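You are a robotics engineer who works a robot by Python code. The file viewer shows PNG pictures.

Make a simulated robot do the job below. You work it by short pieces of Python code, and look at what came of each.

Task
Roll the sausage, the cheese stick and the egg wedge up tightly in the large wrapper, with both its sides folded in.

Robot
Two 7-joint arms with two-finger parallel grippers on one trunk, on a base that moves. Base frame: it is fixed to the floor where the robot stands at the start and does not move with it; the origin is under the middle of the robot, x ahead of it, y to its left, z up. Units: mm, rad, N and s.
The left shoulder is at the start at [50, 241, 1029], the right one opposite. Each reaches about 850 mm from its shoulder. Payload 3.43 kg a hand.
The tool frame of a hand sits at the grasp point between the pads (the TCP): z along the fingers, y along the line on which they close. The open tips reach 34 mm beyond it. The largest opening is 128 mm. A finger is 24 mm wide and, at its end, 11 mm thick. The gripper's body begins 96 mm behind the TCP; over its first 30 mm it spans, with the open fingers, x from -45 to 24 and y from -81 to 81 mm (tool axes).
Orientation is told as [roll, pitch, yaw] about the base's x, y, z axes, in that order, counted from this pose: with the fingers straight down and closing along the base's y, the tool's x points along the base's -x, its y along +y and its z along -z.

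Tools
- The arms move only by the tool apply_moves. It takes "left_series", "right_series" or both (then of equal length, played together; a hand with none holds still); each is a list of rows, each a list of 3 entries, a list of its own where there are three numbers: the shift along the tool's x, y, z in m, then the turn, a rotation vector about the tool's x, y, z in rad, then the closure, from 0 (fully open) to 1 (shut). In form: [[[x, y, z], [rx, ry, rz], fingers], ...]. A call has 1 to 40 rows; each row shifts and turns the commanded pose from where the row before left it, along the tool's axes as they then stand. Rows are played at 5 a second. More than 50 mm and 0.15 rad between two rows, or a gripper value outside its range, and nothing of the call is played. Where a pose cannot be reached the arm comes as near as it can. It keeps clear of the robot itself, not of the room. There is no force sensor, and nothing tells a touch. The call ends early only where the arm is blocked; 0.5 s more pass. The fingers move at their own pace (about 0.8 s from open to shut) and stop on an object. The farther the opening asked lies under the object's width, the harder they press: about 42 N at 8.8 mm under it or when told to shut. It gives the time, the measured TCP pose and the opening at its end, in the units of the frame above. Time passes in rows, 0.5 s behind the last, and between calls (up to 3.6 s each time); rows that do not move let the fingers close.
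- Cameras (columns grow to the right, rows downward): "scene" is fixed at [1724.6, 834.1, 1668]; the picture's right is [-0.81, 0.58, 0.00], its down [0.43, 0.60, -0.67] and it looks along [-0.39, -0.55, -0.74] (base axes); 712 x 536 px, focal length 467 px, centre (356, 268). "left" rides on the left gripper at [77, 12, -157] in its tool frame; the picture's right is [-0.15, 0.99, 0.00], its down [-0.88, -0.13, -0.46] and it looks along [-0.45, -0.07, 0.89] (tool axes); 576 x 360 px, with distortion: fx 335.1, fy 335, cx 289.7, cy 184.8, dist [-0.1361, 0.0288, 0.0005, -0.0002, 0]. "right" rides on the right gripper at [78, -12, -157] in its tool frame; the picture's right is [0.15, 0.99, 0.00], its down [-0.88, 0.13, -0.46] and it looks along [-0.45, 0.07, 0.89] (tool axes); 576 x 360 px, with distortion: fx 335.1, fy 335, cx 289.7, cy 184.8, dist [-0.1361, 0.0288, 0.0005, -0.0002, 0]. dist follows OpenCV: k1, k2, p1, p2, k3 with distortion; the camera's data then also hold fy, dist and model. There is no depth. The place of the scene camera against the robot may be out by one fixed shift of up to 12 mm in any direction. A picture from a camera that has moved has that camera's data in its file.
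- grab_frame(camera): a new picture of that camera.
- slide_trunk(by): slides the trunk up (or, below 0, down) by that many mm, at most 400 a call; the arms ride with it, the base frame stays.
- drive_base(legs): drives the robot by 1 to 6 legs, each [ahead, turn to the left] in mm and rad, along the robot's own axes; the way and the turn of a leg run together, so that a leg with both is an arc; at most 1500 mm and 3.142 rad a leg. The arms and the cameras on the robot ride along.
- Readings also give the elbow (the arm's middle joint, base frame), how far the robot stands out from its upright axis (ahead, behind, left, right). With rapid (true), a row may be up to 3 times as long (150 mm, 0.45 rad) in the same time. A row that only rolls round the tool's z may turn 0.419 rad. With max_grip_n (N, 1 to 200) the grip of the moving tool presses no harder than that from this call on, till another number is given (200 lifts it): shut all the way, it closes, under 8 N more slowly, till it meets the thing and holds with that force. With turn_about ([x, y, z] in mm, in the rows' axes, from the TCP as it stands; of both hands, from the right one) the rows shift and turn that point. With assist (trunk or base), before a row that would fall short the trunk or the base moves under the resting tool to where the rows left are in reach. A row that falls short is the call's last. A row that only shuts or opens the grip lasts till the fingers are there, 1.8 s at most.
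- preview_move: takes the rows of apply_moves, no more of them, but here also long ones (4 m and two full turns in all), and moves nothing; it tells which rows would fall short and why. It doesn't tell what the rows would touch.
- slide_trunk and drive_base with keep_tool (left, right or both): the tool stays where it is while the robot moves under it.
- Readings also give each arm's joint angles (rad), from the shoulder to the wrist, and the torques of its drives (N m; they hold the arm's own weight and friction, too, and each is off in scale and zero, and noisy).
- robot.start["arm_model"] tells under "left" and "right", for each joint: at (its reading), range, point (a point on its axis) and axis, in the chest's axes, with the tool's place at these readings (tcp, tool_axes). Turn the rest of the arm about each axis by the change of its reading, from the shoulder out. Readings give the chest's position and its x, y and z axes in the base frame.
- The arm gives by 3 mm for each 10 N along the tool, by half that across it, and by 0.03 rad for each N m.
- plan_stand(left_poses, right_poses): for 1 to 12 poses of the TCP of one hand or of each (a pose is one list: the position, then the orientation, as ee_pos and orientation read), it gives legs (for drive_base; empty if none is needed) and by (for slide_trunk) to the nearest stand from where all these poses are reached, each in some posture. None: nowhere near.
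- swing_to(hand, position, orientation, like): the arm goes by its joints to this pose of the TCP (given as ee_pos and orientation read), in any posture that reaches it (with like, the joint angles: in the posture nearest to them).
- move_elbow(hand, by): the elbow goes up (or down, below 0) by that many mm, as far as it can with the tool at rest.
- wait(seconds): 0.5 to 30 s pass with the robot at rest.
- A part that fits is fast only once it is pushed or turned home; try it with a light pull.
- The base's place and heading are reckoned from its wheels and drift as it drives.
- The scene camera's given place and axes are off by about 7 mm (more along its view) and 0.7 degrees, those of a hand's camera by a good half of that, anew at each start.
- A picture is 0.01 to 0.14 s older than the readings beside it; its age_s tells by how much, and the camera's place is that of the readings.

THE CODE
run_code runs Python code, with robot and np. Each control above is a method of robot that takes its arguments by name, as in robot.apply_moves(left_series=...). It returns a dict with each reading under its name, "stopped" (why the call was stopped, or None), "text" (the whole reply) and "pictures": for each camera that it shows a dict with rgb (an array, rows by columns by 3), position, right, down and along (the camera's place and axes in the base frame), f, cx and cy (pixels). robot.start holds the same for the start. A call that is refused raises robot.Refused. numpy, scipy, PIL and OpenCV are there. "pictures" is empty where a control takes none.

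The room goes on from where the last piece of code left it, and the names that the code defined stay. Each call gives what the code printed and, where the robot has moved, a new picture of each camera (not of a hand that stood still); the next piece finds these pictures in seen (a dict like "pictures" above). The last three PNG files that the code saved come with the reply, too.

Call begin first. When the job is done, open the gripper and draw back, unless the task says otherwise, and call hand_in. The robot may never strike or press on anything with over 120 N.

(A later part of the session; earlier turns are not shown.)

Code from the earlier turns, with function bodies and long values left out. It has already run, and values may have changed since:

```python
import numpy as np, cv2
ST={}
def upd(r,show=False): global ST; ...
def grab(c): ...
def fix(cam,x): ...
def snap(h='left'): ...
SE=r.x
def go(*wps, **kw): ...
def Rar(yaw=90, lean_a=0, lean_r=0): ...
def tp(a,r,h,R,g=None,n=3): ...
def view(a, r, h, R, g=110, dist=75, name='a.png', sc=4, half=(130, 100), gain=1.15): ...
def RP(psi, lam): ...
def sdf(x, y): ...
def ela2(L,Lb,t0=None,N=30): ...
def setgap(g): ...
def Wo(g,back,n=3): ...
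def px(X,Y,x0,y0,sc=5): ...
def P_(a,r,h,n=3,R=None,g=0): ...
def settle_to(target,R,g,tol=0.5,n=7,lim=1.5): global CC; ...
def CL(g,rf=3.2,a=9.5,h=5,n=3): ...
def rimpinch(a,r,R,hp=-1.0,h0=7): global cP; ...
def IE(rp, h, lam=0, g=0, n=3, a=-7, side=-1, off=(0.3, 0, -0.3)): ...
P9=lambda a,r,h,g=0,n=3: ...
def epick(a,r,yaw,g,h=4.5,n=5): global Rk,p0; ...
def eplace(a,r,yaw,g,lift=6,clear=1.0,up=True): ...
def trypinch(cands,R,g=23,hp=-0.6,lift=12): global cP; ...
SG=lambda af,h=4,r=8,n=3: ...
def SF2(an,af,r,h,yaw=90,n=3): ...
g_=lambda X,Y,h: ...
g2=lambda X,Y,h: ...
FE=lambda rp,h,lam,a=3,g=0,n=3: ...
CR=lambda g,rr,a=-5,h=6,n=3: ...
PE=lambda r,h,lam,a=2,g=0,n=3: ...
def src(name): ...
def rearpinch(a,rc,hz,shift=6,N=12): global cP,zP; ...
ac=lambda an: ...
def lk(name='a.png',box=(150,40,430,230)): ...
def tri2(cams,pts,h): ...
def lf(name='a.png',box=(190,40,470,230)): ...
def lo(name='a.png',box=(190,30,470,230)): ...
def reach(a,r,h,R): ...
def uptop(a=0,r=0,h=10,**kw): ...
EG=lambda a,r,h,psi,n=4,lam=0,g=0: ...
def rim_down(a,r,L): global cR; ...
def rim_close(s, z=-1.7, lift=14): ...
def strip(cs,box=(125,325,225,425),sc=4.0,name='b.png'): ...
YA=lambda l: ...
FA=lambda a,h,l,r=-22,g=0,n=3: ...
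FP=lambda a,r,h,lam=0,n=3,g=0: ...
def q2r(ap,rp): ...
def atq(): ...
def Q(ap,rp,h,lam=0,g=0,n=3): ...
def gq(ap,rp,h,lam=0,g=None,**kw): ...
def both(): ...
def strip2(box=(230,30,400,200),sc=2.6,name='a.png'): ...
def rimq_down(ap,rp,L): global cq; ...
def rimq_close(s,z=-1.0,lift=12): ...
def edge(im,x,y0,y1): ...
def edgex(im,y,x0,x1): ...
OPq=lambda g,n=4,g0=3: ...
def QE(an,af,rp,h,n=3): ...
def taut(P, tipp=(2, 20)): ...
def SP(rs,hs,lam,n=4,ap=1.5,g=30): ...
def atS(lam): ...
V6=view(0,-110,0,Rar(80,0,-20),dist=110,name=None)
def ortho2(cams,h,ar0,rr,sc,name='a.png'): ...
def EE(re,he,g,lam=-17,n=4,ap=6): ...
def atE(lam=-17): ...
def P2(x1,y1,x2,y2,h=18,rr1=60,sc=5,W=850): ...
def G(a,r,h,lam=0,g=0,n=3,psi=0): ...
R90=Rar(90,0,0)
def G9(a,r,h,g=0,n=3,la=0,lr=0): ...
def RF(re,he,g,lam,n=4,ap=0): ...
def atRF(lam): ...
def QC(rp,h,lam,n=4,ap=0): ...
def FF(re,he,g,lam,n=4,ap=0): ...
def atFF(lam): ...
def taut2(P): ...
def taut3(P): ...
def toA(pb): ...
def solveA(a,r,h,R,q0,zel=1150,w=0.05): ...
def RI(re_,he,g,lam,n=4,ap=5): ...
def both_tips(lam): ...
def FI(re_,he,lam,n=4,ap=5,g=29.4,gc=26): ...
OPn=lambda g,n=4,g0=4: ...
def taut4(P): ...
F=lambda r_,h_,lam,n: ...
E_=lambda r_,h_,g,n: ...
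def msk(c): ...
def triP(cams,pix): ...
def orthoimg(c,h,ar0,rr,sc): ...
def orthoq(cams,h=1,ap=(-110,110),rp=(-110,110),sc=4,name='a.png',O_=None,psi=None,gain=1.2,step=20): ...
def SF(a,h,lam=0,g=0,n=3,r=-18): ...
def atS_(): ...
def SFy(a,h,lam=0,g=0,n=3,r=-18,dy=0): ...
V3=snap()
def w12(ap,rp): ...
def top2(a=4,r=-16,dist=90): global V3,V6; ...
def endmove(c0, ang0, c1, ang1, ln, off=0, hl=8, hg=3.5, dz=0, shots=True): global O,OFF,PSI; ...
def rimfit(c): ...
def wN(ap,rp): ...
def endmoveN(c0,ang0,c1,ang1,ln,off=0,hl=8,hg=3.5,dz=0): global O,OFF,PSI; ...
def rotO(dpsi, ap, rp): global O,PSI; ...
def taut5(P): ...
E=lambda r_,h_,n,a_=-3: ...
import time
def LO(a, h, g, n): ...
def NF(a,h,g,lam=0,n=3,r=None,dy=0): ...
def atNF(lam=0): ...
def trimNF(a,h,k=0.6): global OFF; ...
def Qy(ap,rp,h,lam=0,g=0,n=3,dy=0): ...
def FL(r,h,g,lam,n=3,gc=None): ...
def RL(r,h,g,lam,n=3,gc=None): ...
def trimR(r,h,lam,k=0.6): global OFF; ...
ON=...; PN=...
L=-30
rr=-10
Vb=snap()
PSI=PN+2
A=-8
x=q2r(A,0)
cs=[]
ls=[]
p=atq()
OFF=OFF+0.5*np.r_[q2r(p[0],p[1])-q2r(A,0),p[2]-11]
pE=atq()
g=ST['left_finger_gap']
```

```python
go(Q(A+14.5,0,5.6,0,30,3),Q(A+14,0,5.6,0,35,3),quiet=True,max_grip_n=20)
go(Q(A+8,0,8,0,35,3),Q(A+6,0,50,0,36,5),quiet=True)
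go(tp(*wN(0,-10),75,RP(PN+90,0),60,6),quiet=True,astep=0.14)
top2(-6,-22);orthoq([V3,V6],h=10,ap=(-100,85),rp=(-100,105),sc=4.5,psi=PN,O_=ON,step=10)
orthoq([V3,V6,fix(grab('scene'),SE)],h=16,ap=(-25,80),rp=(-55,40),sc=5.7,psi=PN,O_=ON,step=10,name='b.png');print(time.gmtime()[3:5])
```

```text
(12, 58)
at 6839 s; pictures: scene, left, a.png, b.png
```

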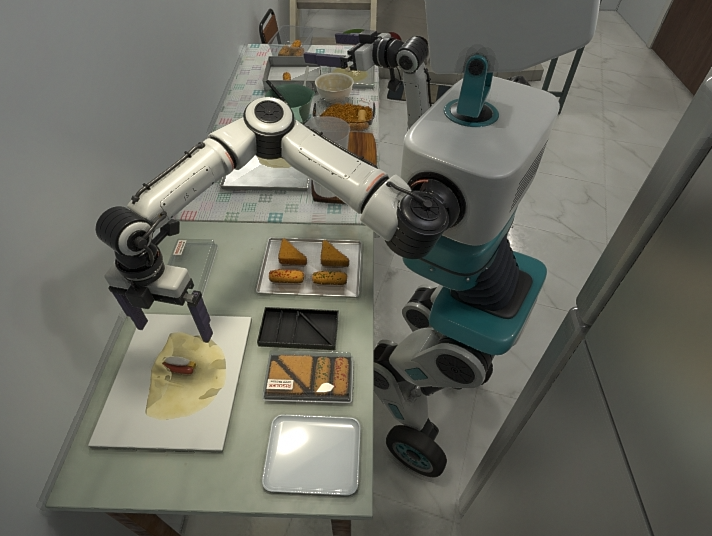

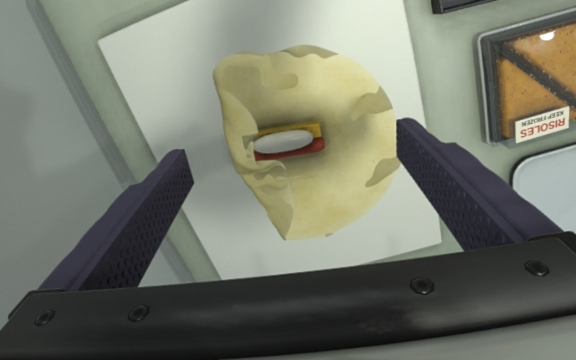

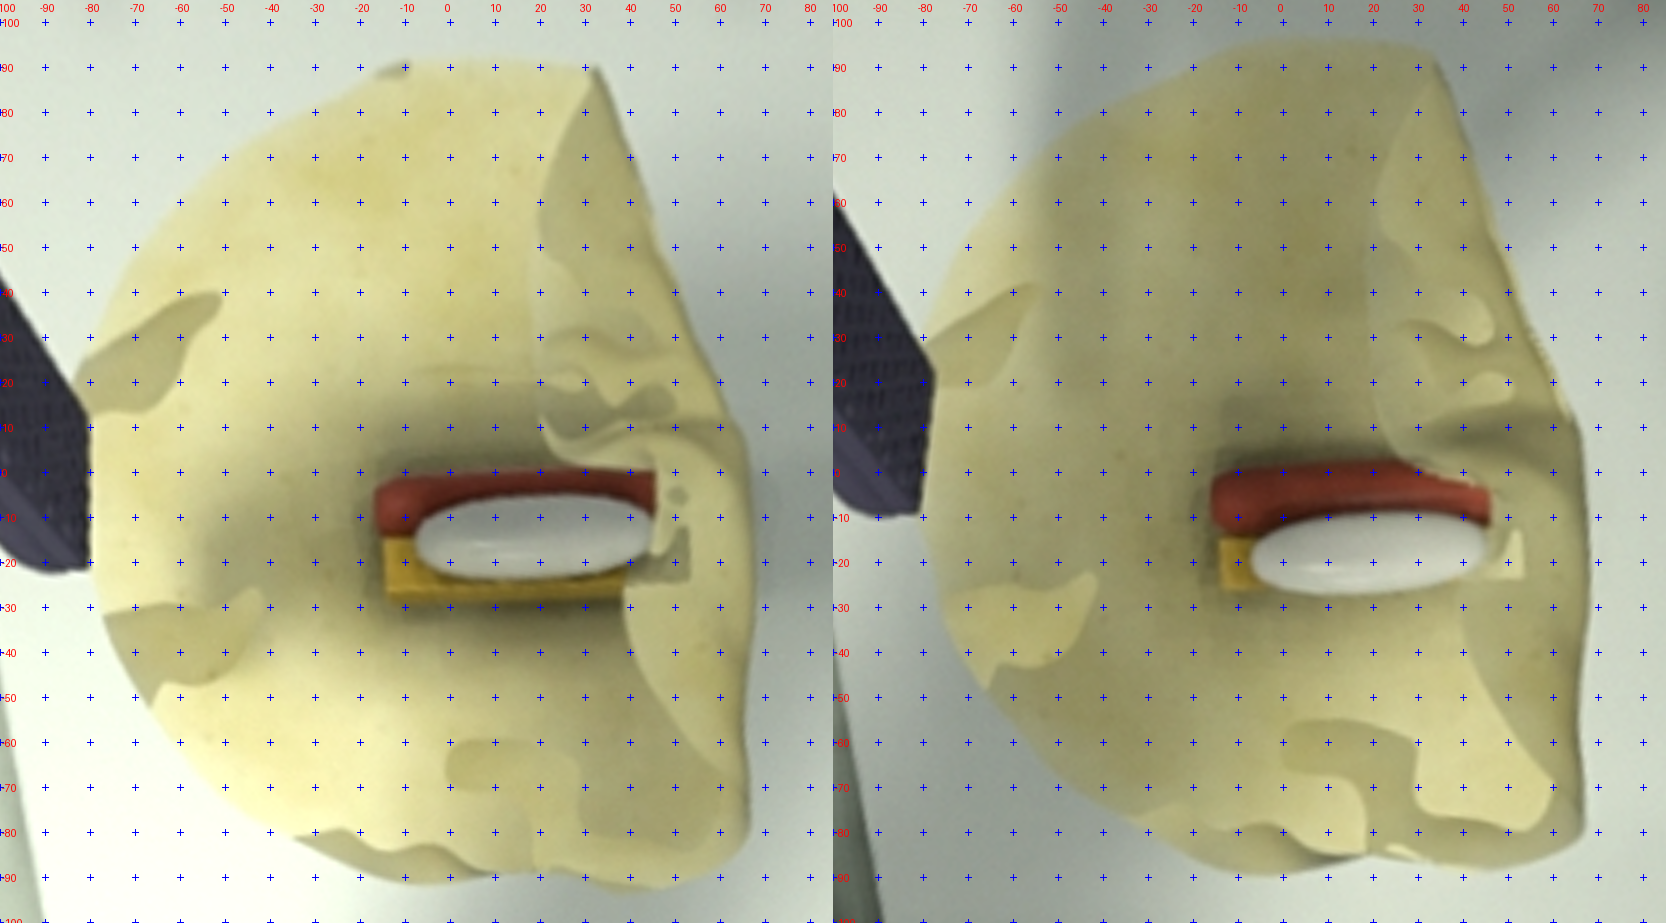

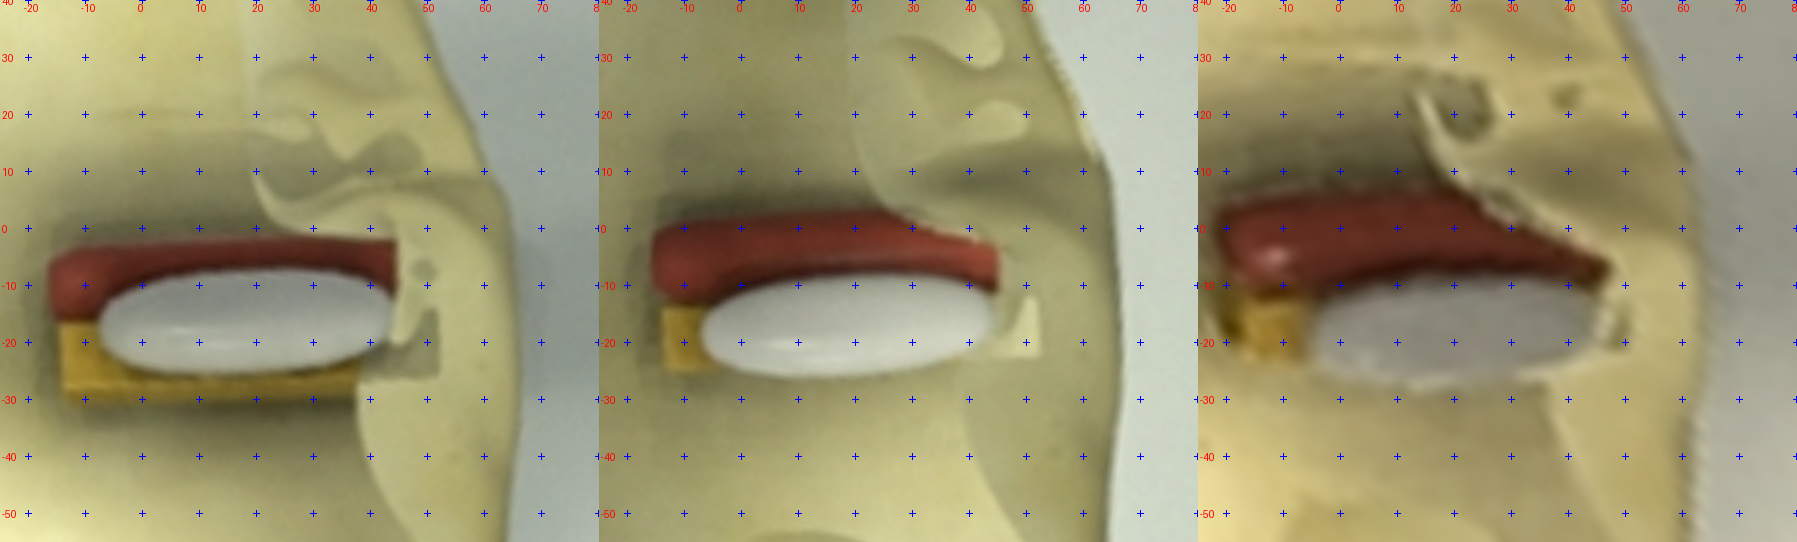

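```python
O=ON.copy();PSI=PN+90;rr=-40;L=-42;l=np.radians(L)
go(NF(28,50,22,L,9),quiet=True,astep=0.14,max_grip_n=200);setgap(22)
go(NF(29,30,22,L,3),quiet=True);trimNF(29,30)
go(NF(31,20,22,L,3),quiet=True);trimNF(31,20)
cs=[];ls=[]
go(NF(33,12.5,22,L,3),quiet=True);trimNF(33,12.5);both()
go(NF(36,9.4,22,L,3),quiet=True);trimNF(36,9.4,0.4);both()
go(NF(43,9.4,22,L,4),quiet=True);print(atNF(L));both();print(ST['left_elbow'])
strip(ls,box=(190,20,390,240),sc=3,name='a.png');strip(cs,box=(130,320,220,410),name='b.png',sc=6.4)
```

```text
gap set 22.6
[ 27.5 -39.7  28.5  22.6]
[ 29.8 -39.5  21.   22.6]
[ 32.4 -41.5  13.8  22.6]
[ 36.5 -41.7   9.3  22.6]
[ 41.7 -40.7  10.1  22.6]
[1424.5, 141.4, 1171.6]
at 6846 s; pictures: scene, left, a.png, b.png
```

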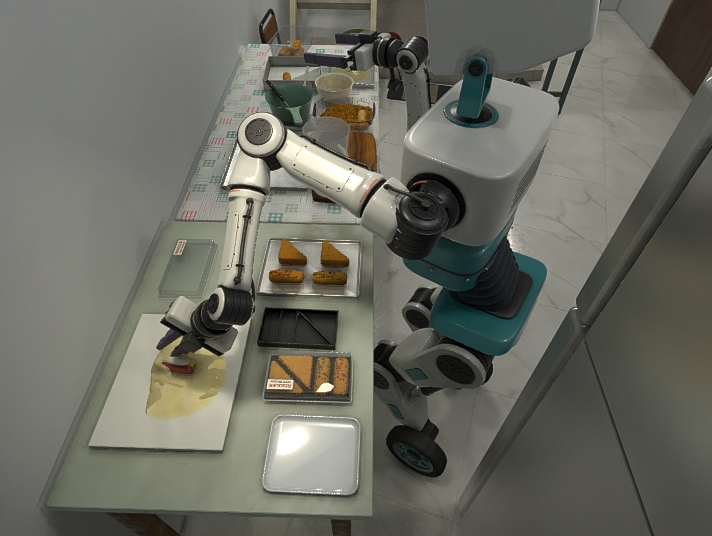

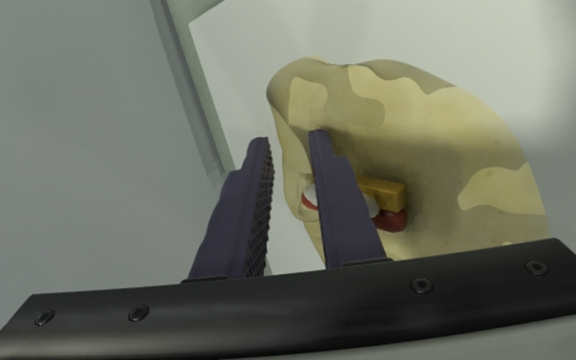

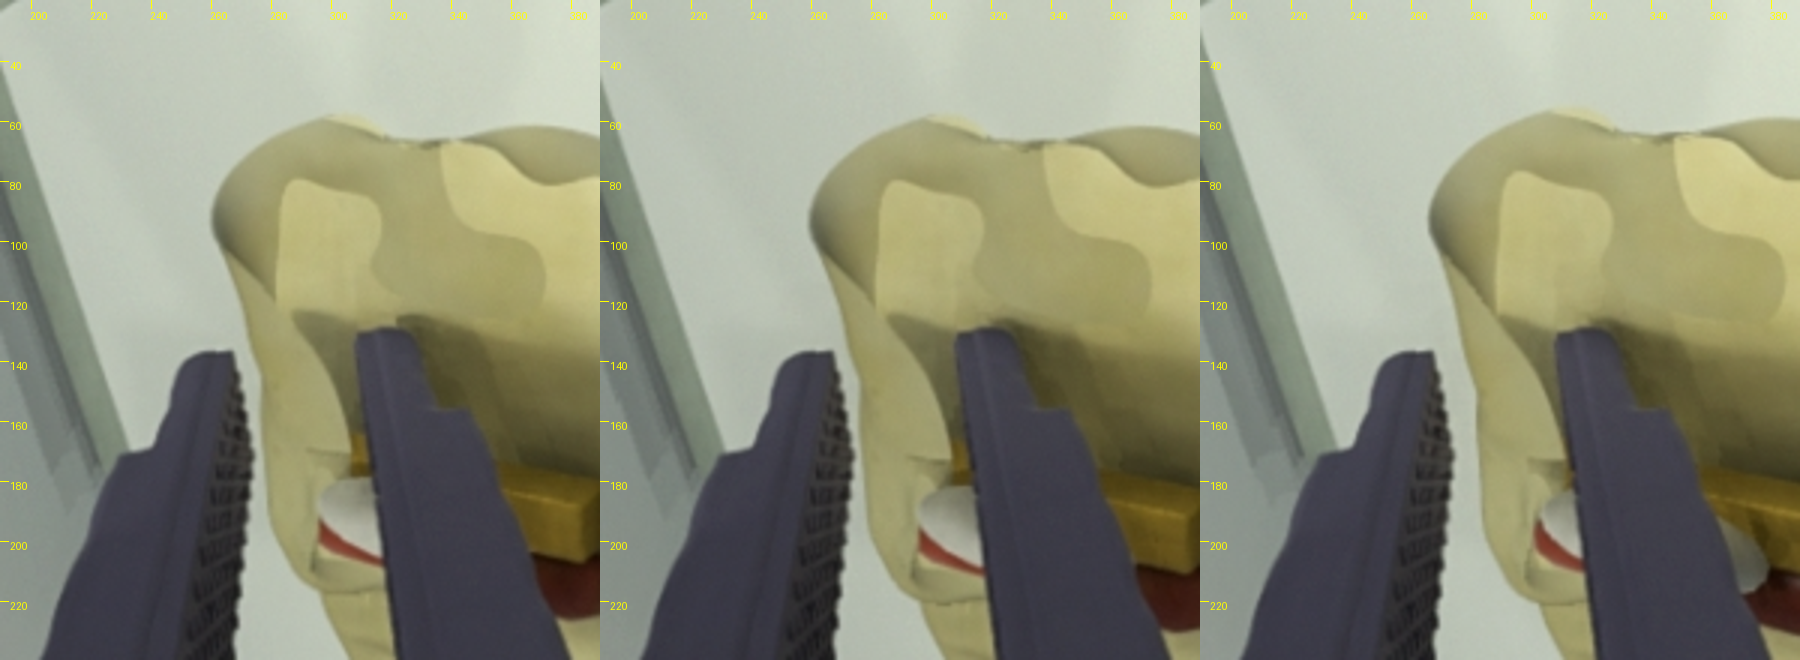

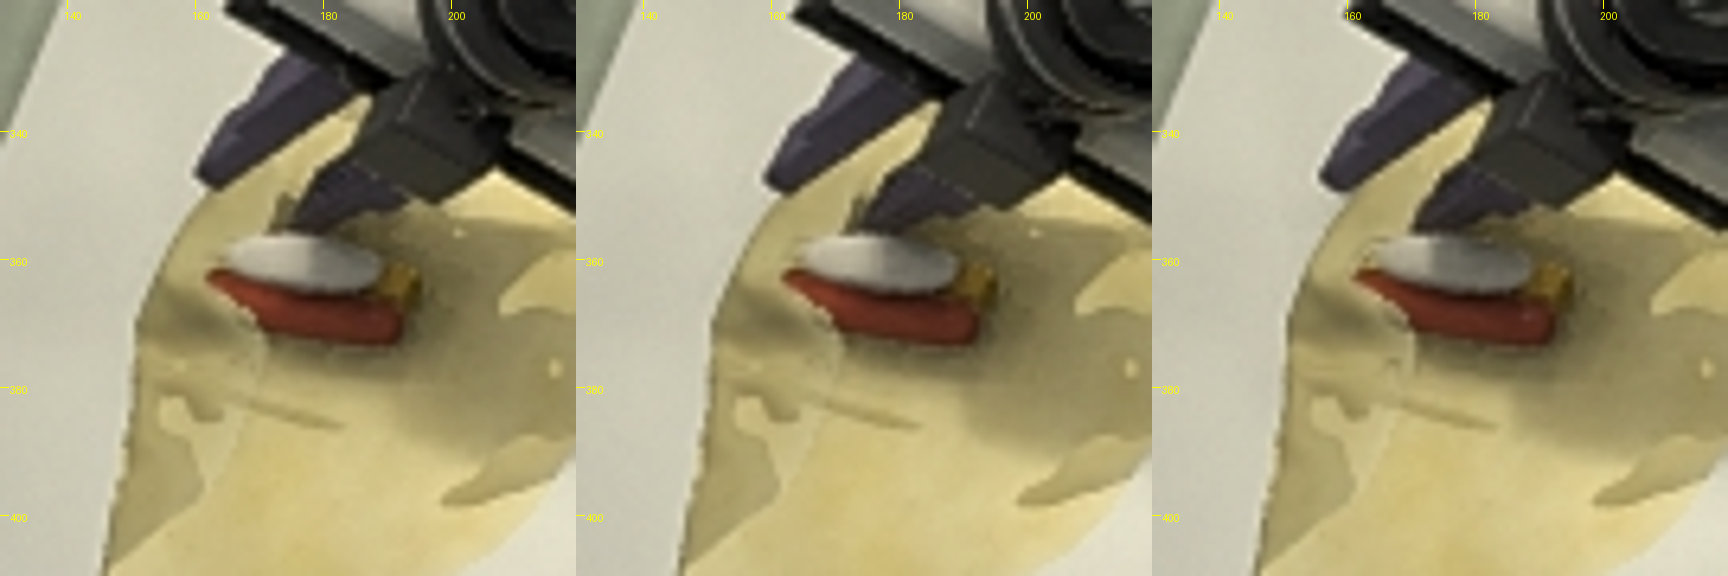

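```python
cs=[];ls=[]
trimNF(43,9.4,0.5)
go(NF(49,9.6,22,L,4),quiet=True);print(atNF(L));both()
go(NF(49,10,10,L,4),NF(49,10.3,5,L,3),quiet=True,max_grip_n=15)
go(NF(49,10.5,0,L,3),NF(49,10.5,0,L,3),quiet=True,max_grip_n=15);print(atNF(L));both()
if ST['left_finger_gap']>0.9:
    go(SFy(49,19,L,0,3,-39),SFy(47,28,L,0,3,-37),quiet=True);print(np.round(atS_(),1));both()
    go(SFy(38,28,L,0,4,-36),quiet=True);print(np.round(atS_(),1));both()
strip(ls,box=(190,20,390,240),sc=2.25,name='a.png');strip(cs,box=(135,325,215,405),name='b.png',sc=5.6)
```

```text
[ 41.7 -40.7  10.1  22.6]
[ 49.9 -38.3   8.6  22.6]
[ 49.1 -39.7   9.5   1.9]
[ 47.5 -36.5  29.3   1.9]
[ 39.2 -35.2  28.4   1.9]
at 6856 s; pictures: scene, left, a.png, b.png
```

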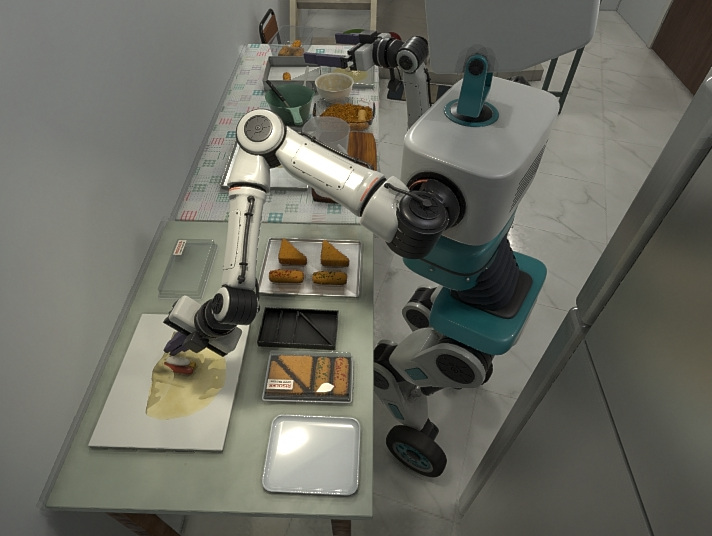

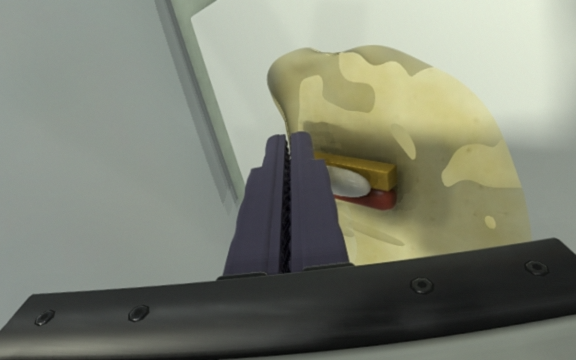

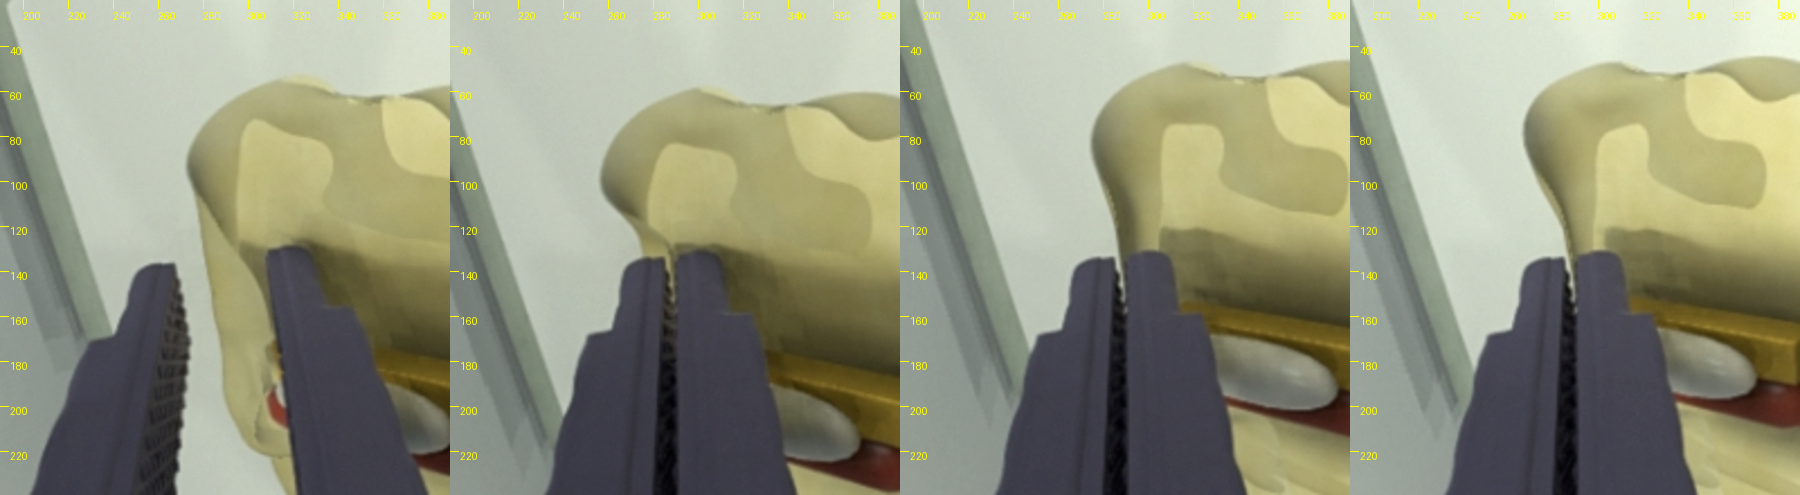

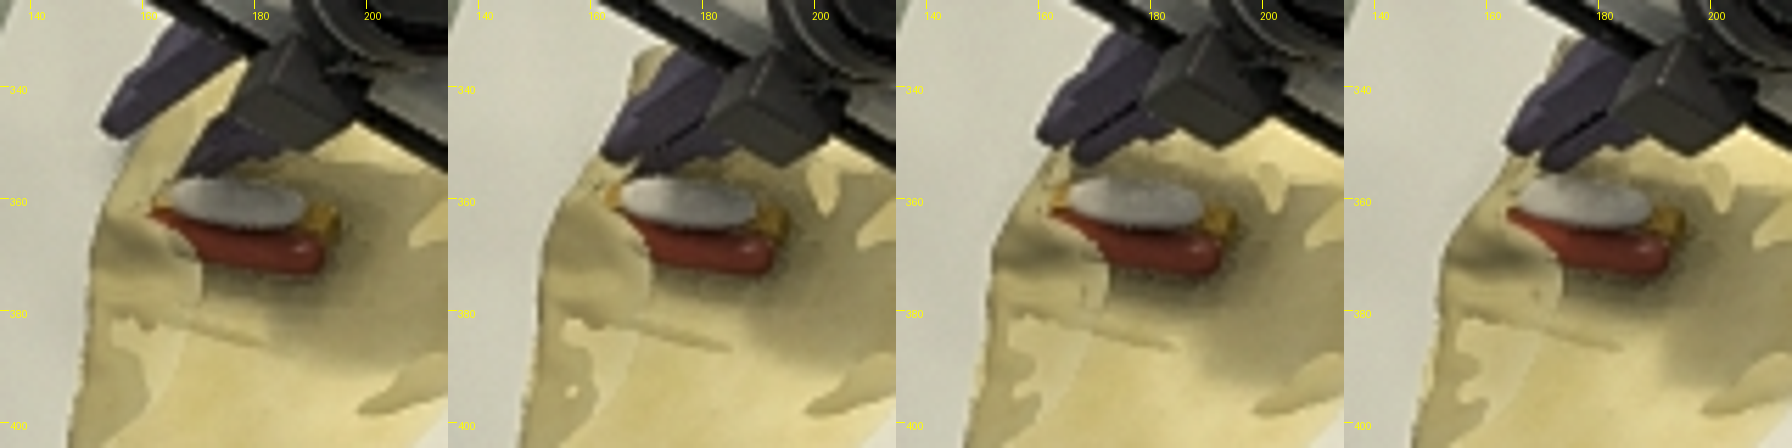

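```python
cs=[];ls=[];rr=-40
go(SFy(31,26,L,0,4,-39.5),quiet=True,max_grip_n=15);print(np.round(atS_(),1));both()
go(SFy(26,19,L,0,4,-40.5),SFy(25,13,L,0,3,-41),quiet=True);print(np.round(atS_(),1));both()
go(NF(24.5,12.7,8,L,3,-41),NF(24.5,12.7,8,L,2,-41),quiet=True,max_grip_n=200);print(atNF(L));both()
go(NF(20,16,8,L,3,-42),NF(14,24,8,L,3,-43),quiet=True)
go(NF(8,52,8,-30,4,-43),quiet=True);both()
strip(cs,box=(135,325,215,405),name='c.png',sc=5.6)
top2(-6,-22);orthoq([V3,V6],h=10,ap=(-100,85),rp=(-100,105),sc=4.5,psi=PN,O_=ON,step=10)
orthoq([V3,V6,fix(grab('scene'),SE)],h=16,ap=(-25,80),rp=(-55,40),sc=5.7,psi=PN,O_=ON,step=10,name='b.png');print(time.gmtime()[3:5])
```

```text
[ 31.6 -37.9  26.4   1.9]
[ 25.6 -39.8  13.    1.9]
[ 26.4 -39.6  13.2   8.2]
(13, 0)
at 6868 s; pictures: scene, left, c.png, a.png, b.png
```

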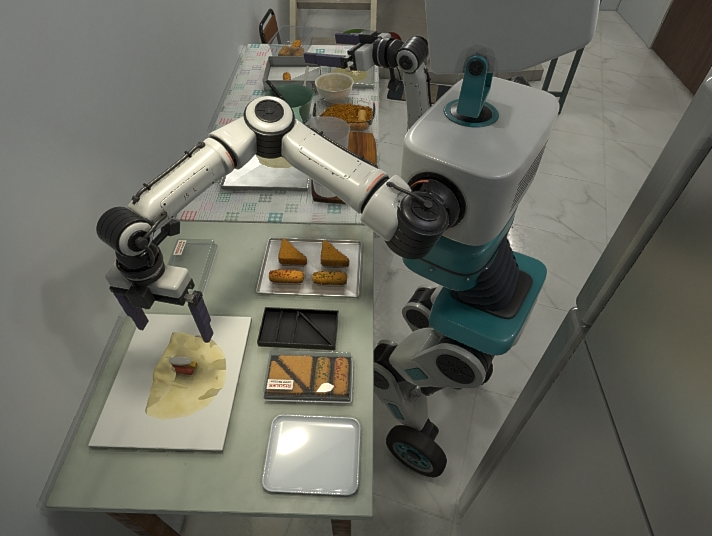

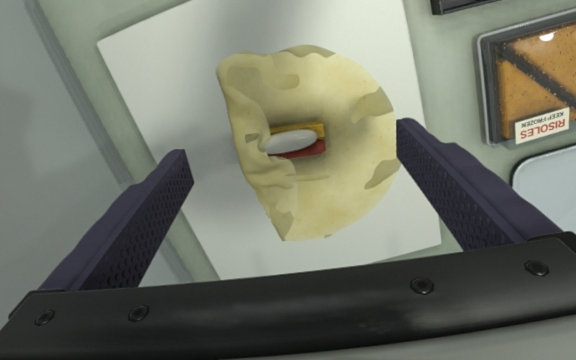

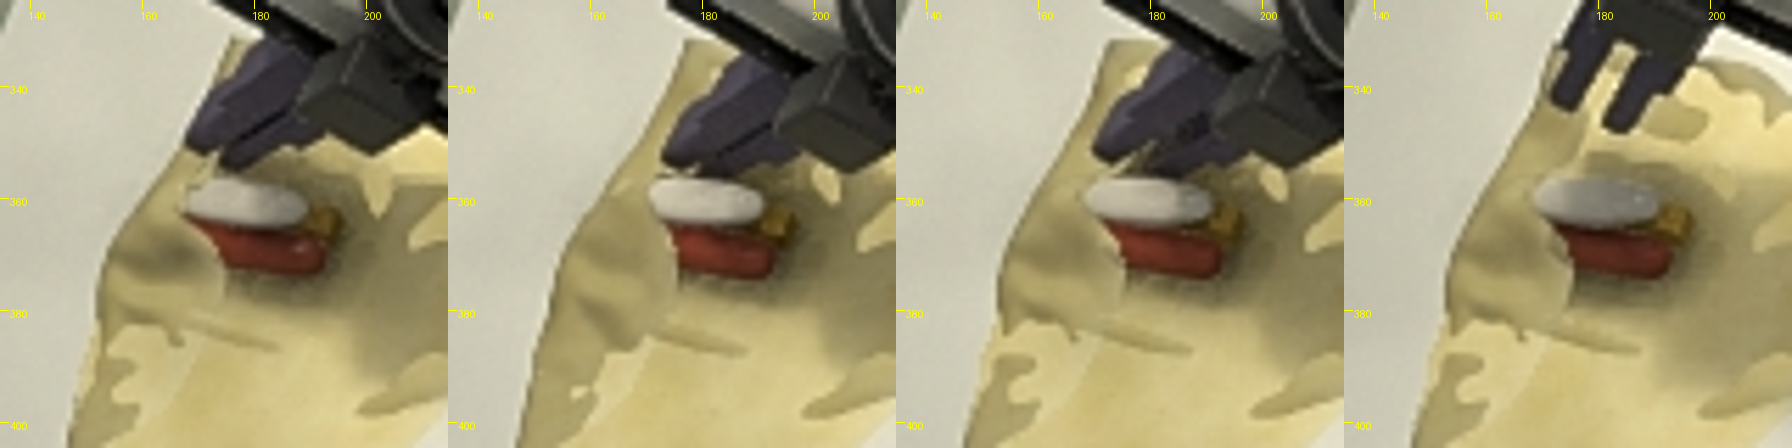

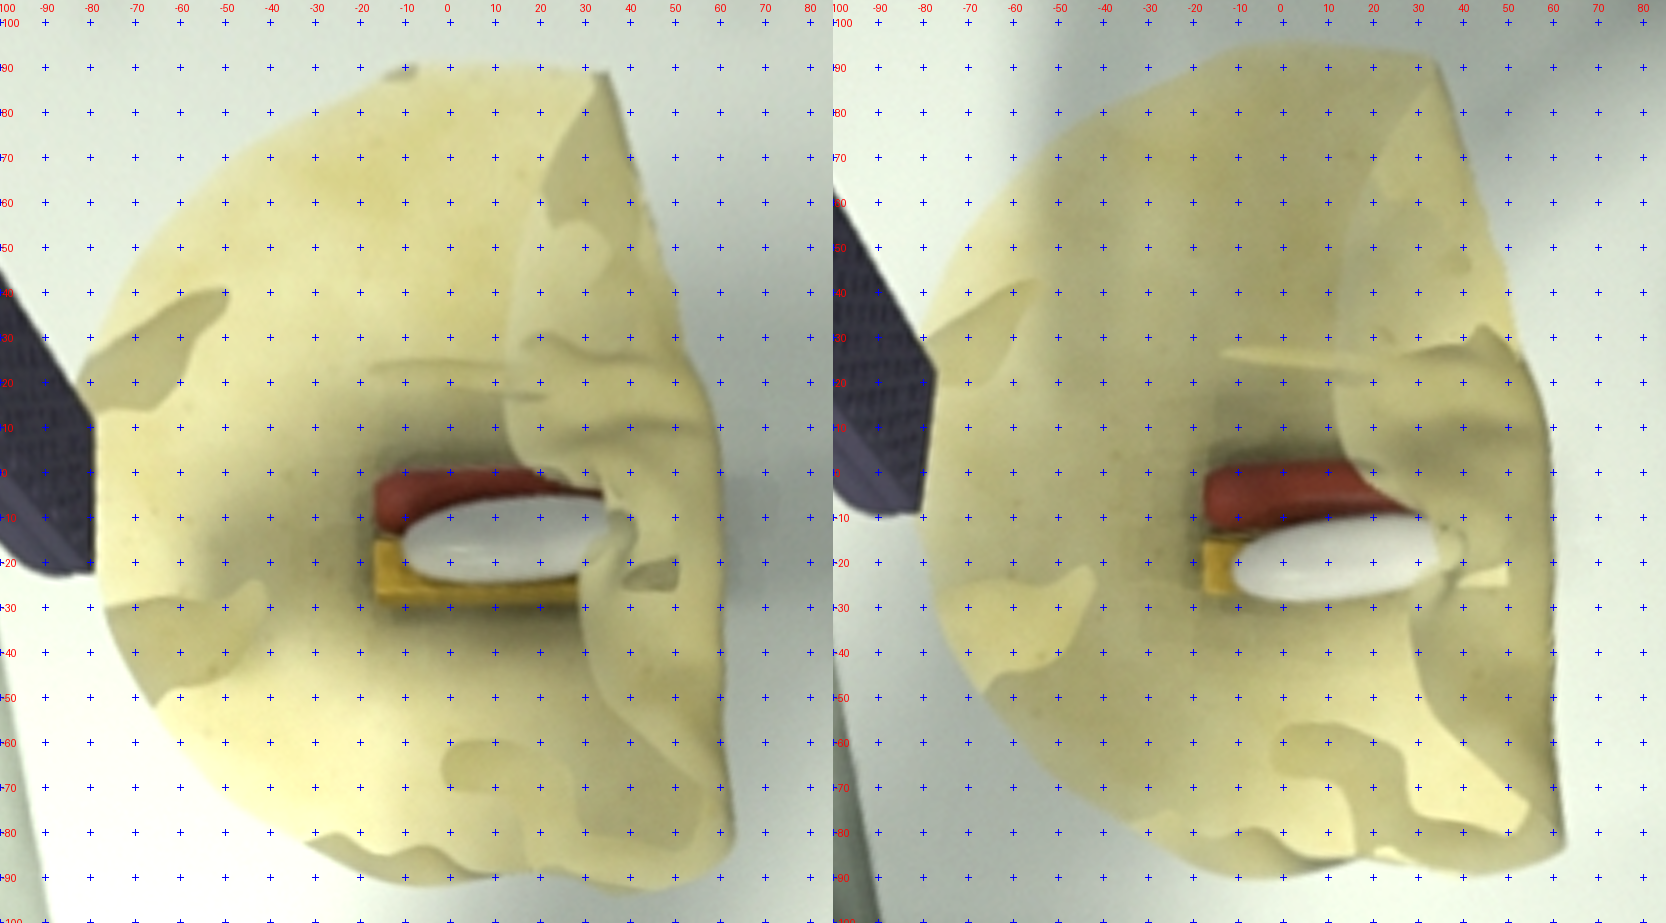

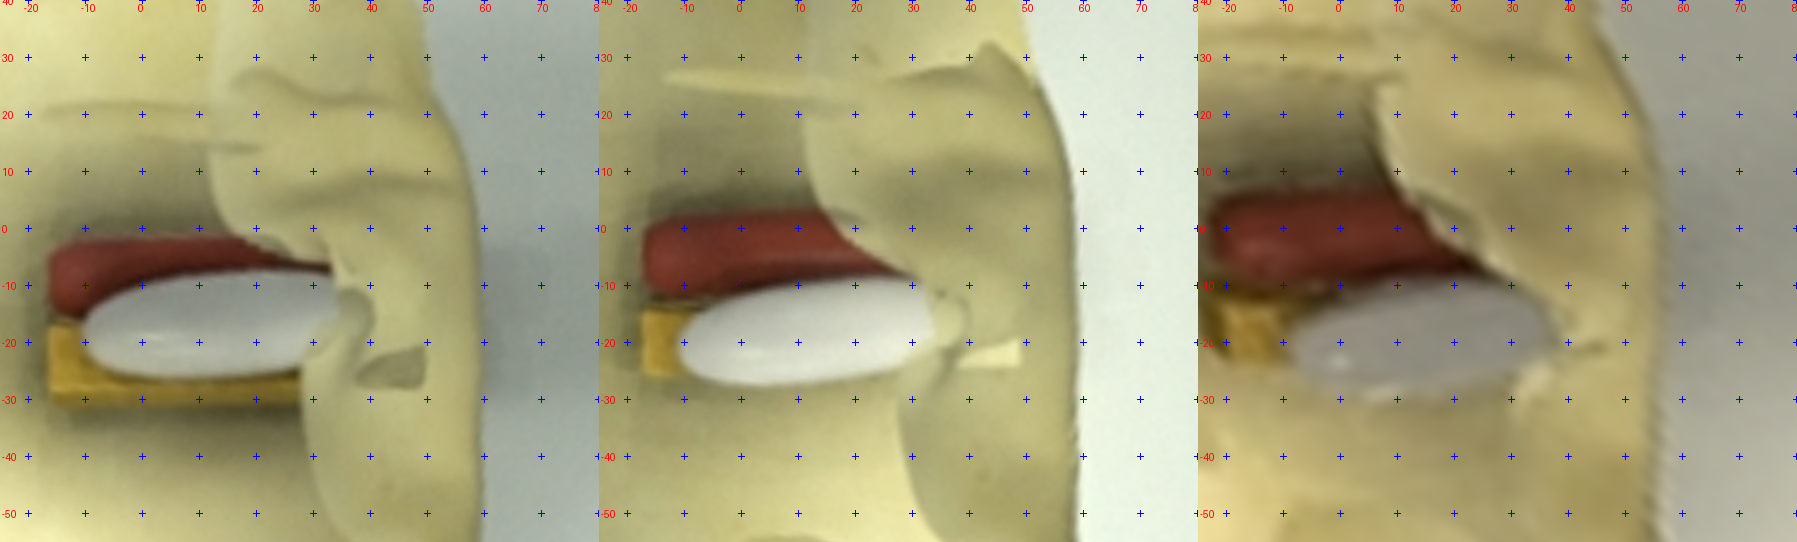

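```python
import time
for n in ['rimq_down','rimq_close','SF','SFy','atS_','NF','atNF','trimNF','top2','Q','Qy','gq','atq','setgap','both']:
    try: print(src(n)); print('---')
    except Exception as e: print(n,e)
print(OFF,ON,PN,PSI,O)
```

```text
('code533', 'def rimq_down(ap,rp,L):\n    global cq\n    x=q2r(ap,rp)\n    go(tp(x[0],x[1],40,RP(PSI,L),24,4),quiet=True,max_grip_n=200);setgap(23)\n    gq(ap,rp,18,L,23,n=3,it=1)\n    gq(ap,rp,7,L,23,n=4,it=2)\n    cq=(ap,rp)\n')
---
('code533', "def rimq_close(s,z=-1.0,lift=12):\n    ap,rp=cq\n    go(Q(ap,rp,3,3*s,23,2),Q(ap,rp,1,3*s,23,2),Q(ap,rp,z,3*s,23,2),quiet=True);print('down',atq())\n    go(Q(ap,rp+4.5*s,z,3*s,14,3),Q(ap,rp+4.5*s,z,3*s,13,2),quiet=True,max_grip_n=15)\n    go(Q(ap,rp+5*s,z,2*s,12,2),Q(ap,rp+6.5*s,z,2*s,6,3),quiet=True,max_grip_n=15)\n    go(Q(ap,rp+8*s,z,2*s,0,3),Q(ap,rp+8*s,z,2*s,0,2),quiet=True,max_grip_n=15);print('shut',atq(),ST['left_finger_gap'])\n    go(Q(ap,rp+11*s,lift,0,0,3),quiet=True);print('up',atq(),ST['left_finger_gap'])\n")
---
('code774', 'def SF(a,h,lam=0,g=0,n=3,r=-18): return Q(r,-a,h,lam,g,n)\n')
---
('code776', 'def SFy(a,h,lam=0,g=0,n=3,r=-18,dy=0):\n    x=q2r(r,-a);return tp(x[0]-OFF[0],x[1]-OFF[1],h-OFF[2],RP(PSI+dy,lam),g,n)\n')
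---
('code774', "def atS_(): p=atq();return [-p[1],p[0],p[2],ST['left_finger_gap']]\n")
---
('code883', 'def NF(a,h,g,lam=0,n=3,r=None,dy=0):\n    l=np.radians(lam);return SFy(a+g/2*np.cos(l),h-g/2*np.sin(l),lam,g,n,rr if r is None else r,dy)\n')
---
('code883', 'def atNF(lam=0):\n    l=np.radians(lam);p=atS_();return np.round([p[0]-p[3]/2*np.cos(l),p[1],p[2]+p[3]/2*np.sin(l),p[3]],1)\n')
---
('code884', 'def trimNF(a,h,k=0.6):\n    global OFF\n    p=atNF(L);OFF=OFF+k*np.r_[q2r(p[1],-p[0])-q2r(rr,-a),p[2]-h];print(p)\n')
---
('code786', "def top2(a=4,r=-16,dist=90):\n    global V3,V6\n    go(tp(a,r,95,tcp('left')[1],None,3),quiet=True,max_grip_n=200)\n    go(tp(a,r,95,Rar(90,0,0),110,5),quiet=True,astep=0.14)\n    view(a,r+10,10,Rar(90,0,-24),dist=dist,name=None,g=125);upd(robot.wait(seconds=0.5));V6=snap()\n    view(a,r,10,Rar(90,0,0),dist=dist,name=None,g=125);upd(robot.wait(seconds=0.5));V3=snap()\n")
---
('code525', 'def Q(ap,rp,h,lam=0,g=0,n=3):\n    x=q2r(ap,rp);return tp(x[0]-OFF[0],x[1]-OFF[1],h-OFF[2],RP(PSI,lam),g,n)\n')
---
('code893', 'def Qy(ap,rp,h,lam=0,g=0,n=3,dy=0):\n    x=q2r(ap,rp);return tp(x[0]-OFF[0],x[1]-OFF[1],h-OFF[2],RP(PSI+dy,lam),g,n)\n')
---
('code525', "def gq(ap,rp,h,lam=0,g=None,**kw):\n    x=q2r(ap,rp);goc(x[0],x[1],h,RP(PSI,lam),g,**kw);print(' q',atq())\n")
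---
('code525', 'def atq():\n    p=at();t=np.radians(PSI);d=p[:2]-O\n    return np.round([d[0]*np.cos(t)+d[1]*np.sin(t),-d[0]*np.sin(t)+d[1]*np.cos(t),p[2]],1)\n')
---
('code214', "def setgap(g):\n    for i in range(5):\n        upd(robot.apply_moves(left_series=[[[0,0,0],[0,0,0],gap2c(g)]],max_grip_n=200));GR['left']=gap2c(g)\n        if abs(ST['left_finger_gap']-g)<1.2: break\n    print('gap set',ST['left_finger_gap'])\n")
---
('code526', "def both():\n    cs.append(fix(grab('scene'),SE));ls.append(snap())\n")
---
[-1.97 -1.2  -1.64] [-15.04 -15.96] 0 90 [-15.04 -15.96]
at 6868 s; pictures: none, as the robot has not moved
```

```python
import linecache
orthoq([V3,V6],h=2,ap=(-105,85),rp=(-100,105),sc=4.5,psi=PN,O_=ON,step=10,name='a.png')
orthoq([V3,V6,fix(grab('scene'),SE)],h=16,ap=(-35,80),rp=(-55,40),sc=5.7,psi=PN,O_=ON,step=10,name='b.png')
print(src('orthoq'));print(src('taut5'))
```

```text
('code772', "def orthoq(cams,h=1,ap=(-110,110),rp=(-110,110),sc=4,name='a.png',O_=None,psi=None,gain=1.2,step=20):\n    O_=O if O_ is None else np.array(O_,float);t=np.radians(PSI if psi is None else psi)\n    X,Y=np.meshgrid(np.arange(ap[0],ap[1],1/sc),np.arange(rp[1],rp[0],-1/sc))\n    A=O_[0]+X*np.cos(t)-Y*np.sin(t);R_=O_[1]+X*np.sin(t)+Y*np.cos(t);t=np.radians(AZ)\n    Pb=np.stack([WC[0]+A*np.cos(t)-R_*np.sin(t),WC[1]+A*np.sin(t)+R_*np.cos(t),0*A+793.2+h],-1).reshape(-1,3)@RT.T;out=[]\n    for c in cams:\n        uv=proj(c,Pb).astype(np.float32).reshape(*A.shape,2)\n        I=Image.fromarray(cv2.remap(np.clip(c['rgb']*gain,0,255).astype(np.uint8),uv[...,0],uv[...,1],cv2.INTER_CUBIC));d=ImageDraw.Draw(I)\n        for a in range(-140,141,step):\n            for r in range(-160,161,step):\n                x=(a-ap[0])*sc;y=(rp[1]-r)*sc;d.line([(x-3,y),(x+3,y)],fill='blue');d.line([(x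,y-3),(x,y+3)],fill='blue')\n                if a==0: d.text((2,y-5),str(r),fill='red')\n            d.text(((a-ap[0])*sc-5,2),str(a),fill='red')\n        out.append(I)\n    I=Image.new('RGB',(sum(i.width for i in out),out[0].height));x=0\n    for i in out: I.paste(i,(x,0));x+=i.width\n    I.save(name)\n")
('code844', 'def taut5(P):\n    pts=np.array(HQ+[P],float)\n    v=list(ConvexHull(pts).vertices);s=v.index(0);L_=0;i=s\n    while v[i%len(v)]!=len(pts)-1:\n        L_+=np.linalg.norm(pts[v[(i+1)%len(v)]]-pts[v[i%len(v)]]);i+=1\n    return L_\n')
at 6868 s; pictures: a.png, b.png
```

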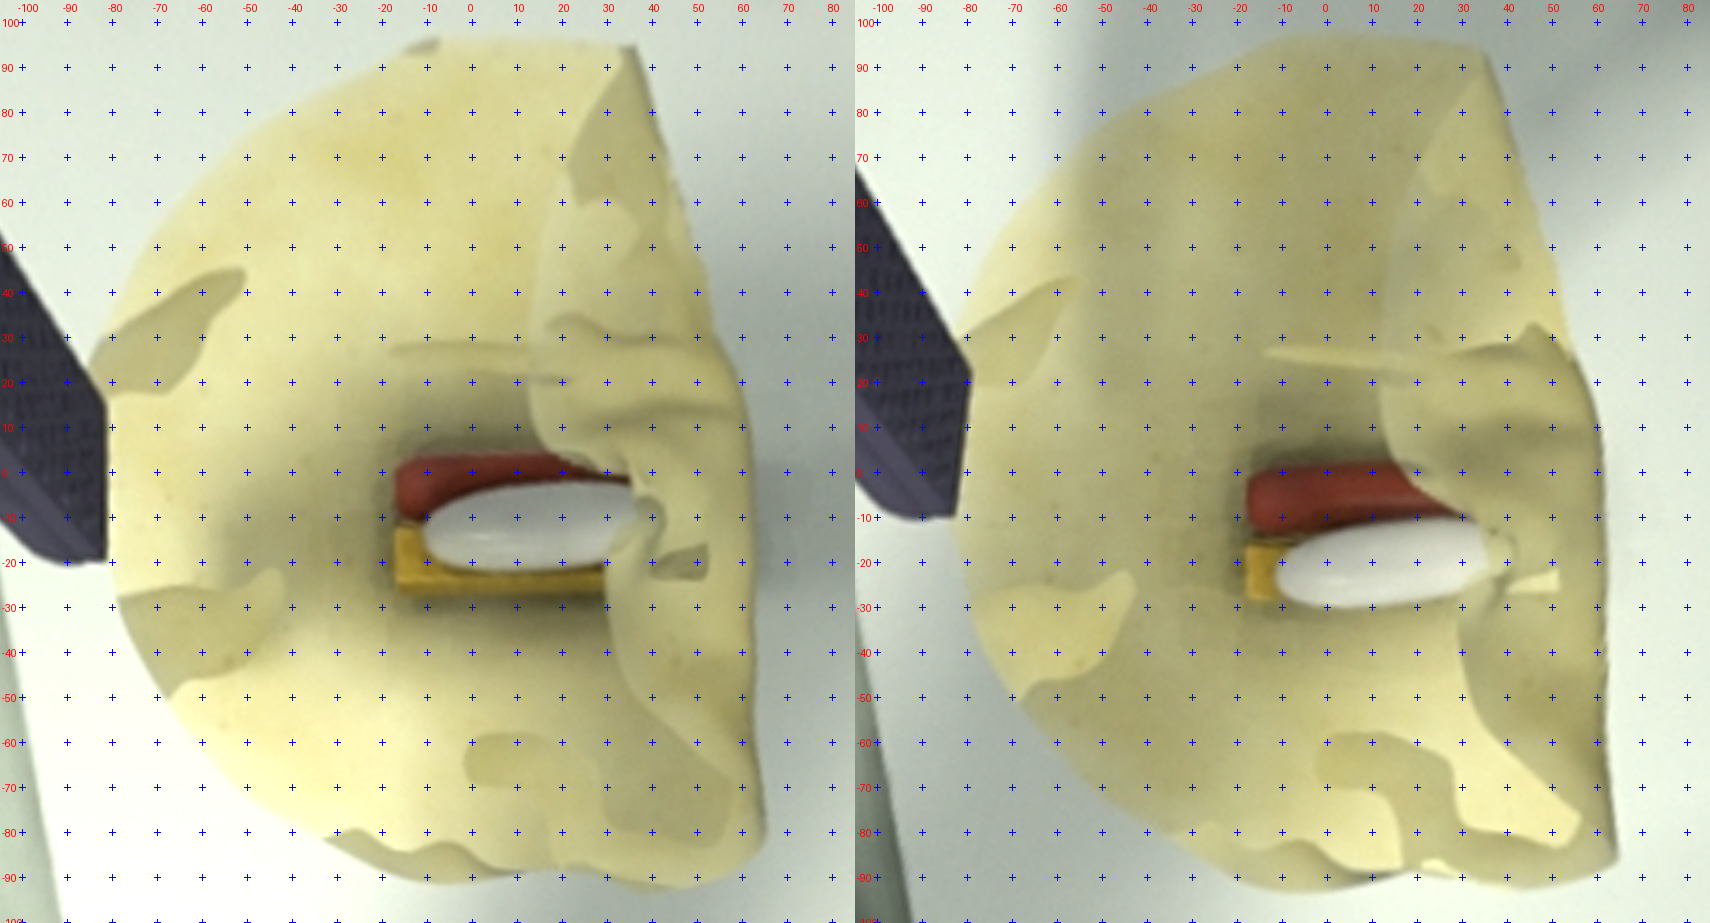

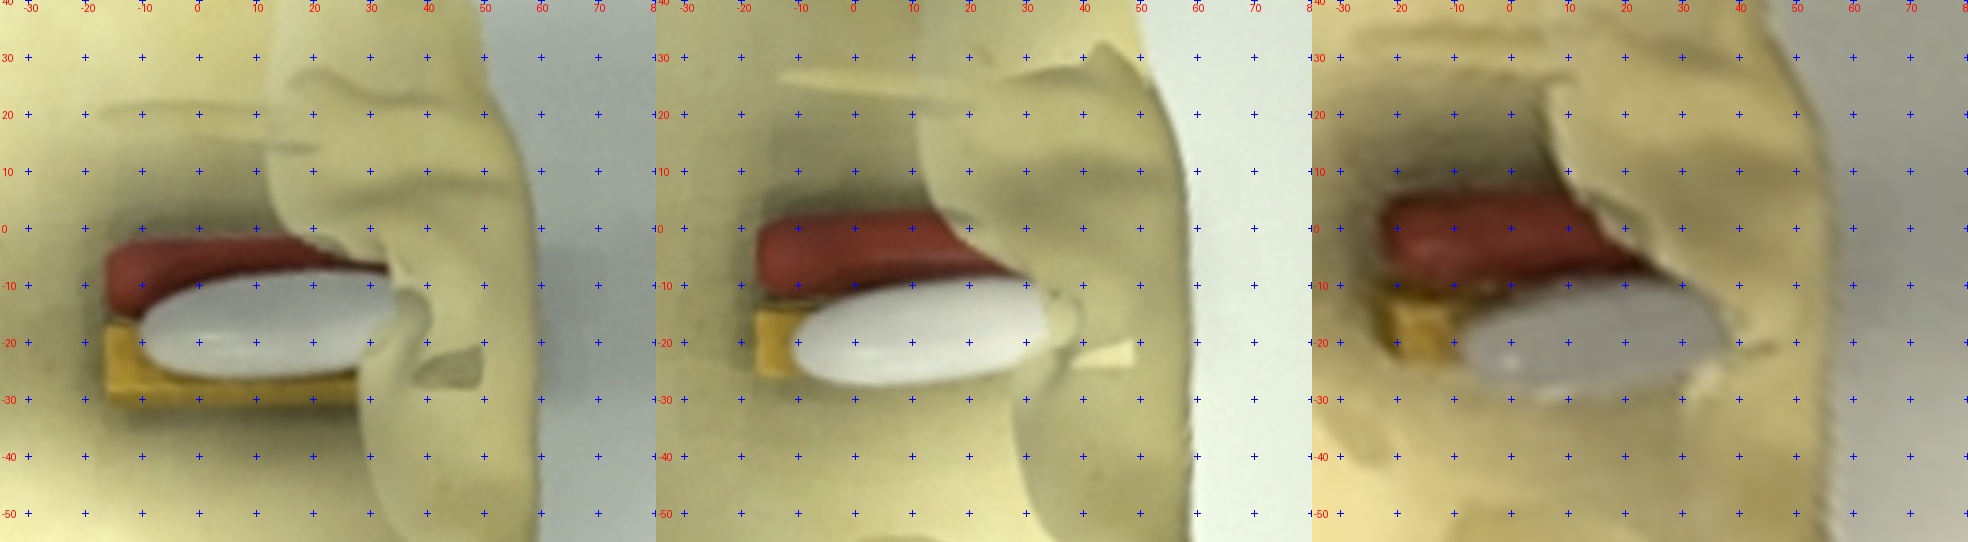

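```python
O=ON.copy();PSI=PN+90;rr=-7
go(SF(-80,60,-3,24,7,rr),quiet=True,max_grip_n=200,astep=0.14)
rimq_down(rr,84,-3)
cs=[];ls=[];both()
print(ST['left_elbow'])
strip(ls,box=(200,60,420,230),sc=4,name='a.png')
orthoq([ls[0],cs[0]],h=1.3,ap=(-115,-15),rp=(-60,50),sc=6,psi=PN,O_=ON,step=10,name='b.png')
```

```text
gap set 23.8
at [-99.  -23.4  16.4] off [-1.9 -1.6 -3.2] gap 23.8
 q [-7.4 84.  16.4]
at [-99.9 -22.6   6.9] off [-1.7 -0.4 -1.5] gap 23.8
 q [-6.6 84.9  6.9]
[1433.5, 144.8, 1173.7]
at 6875 s; pictures: scene, left, a.png, b.png
```

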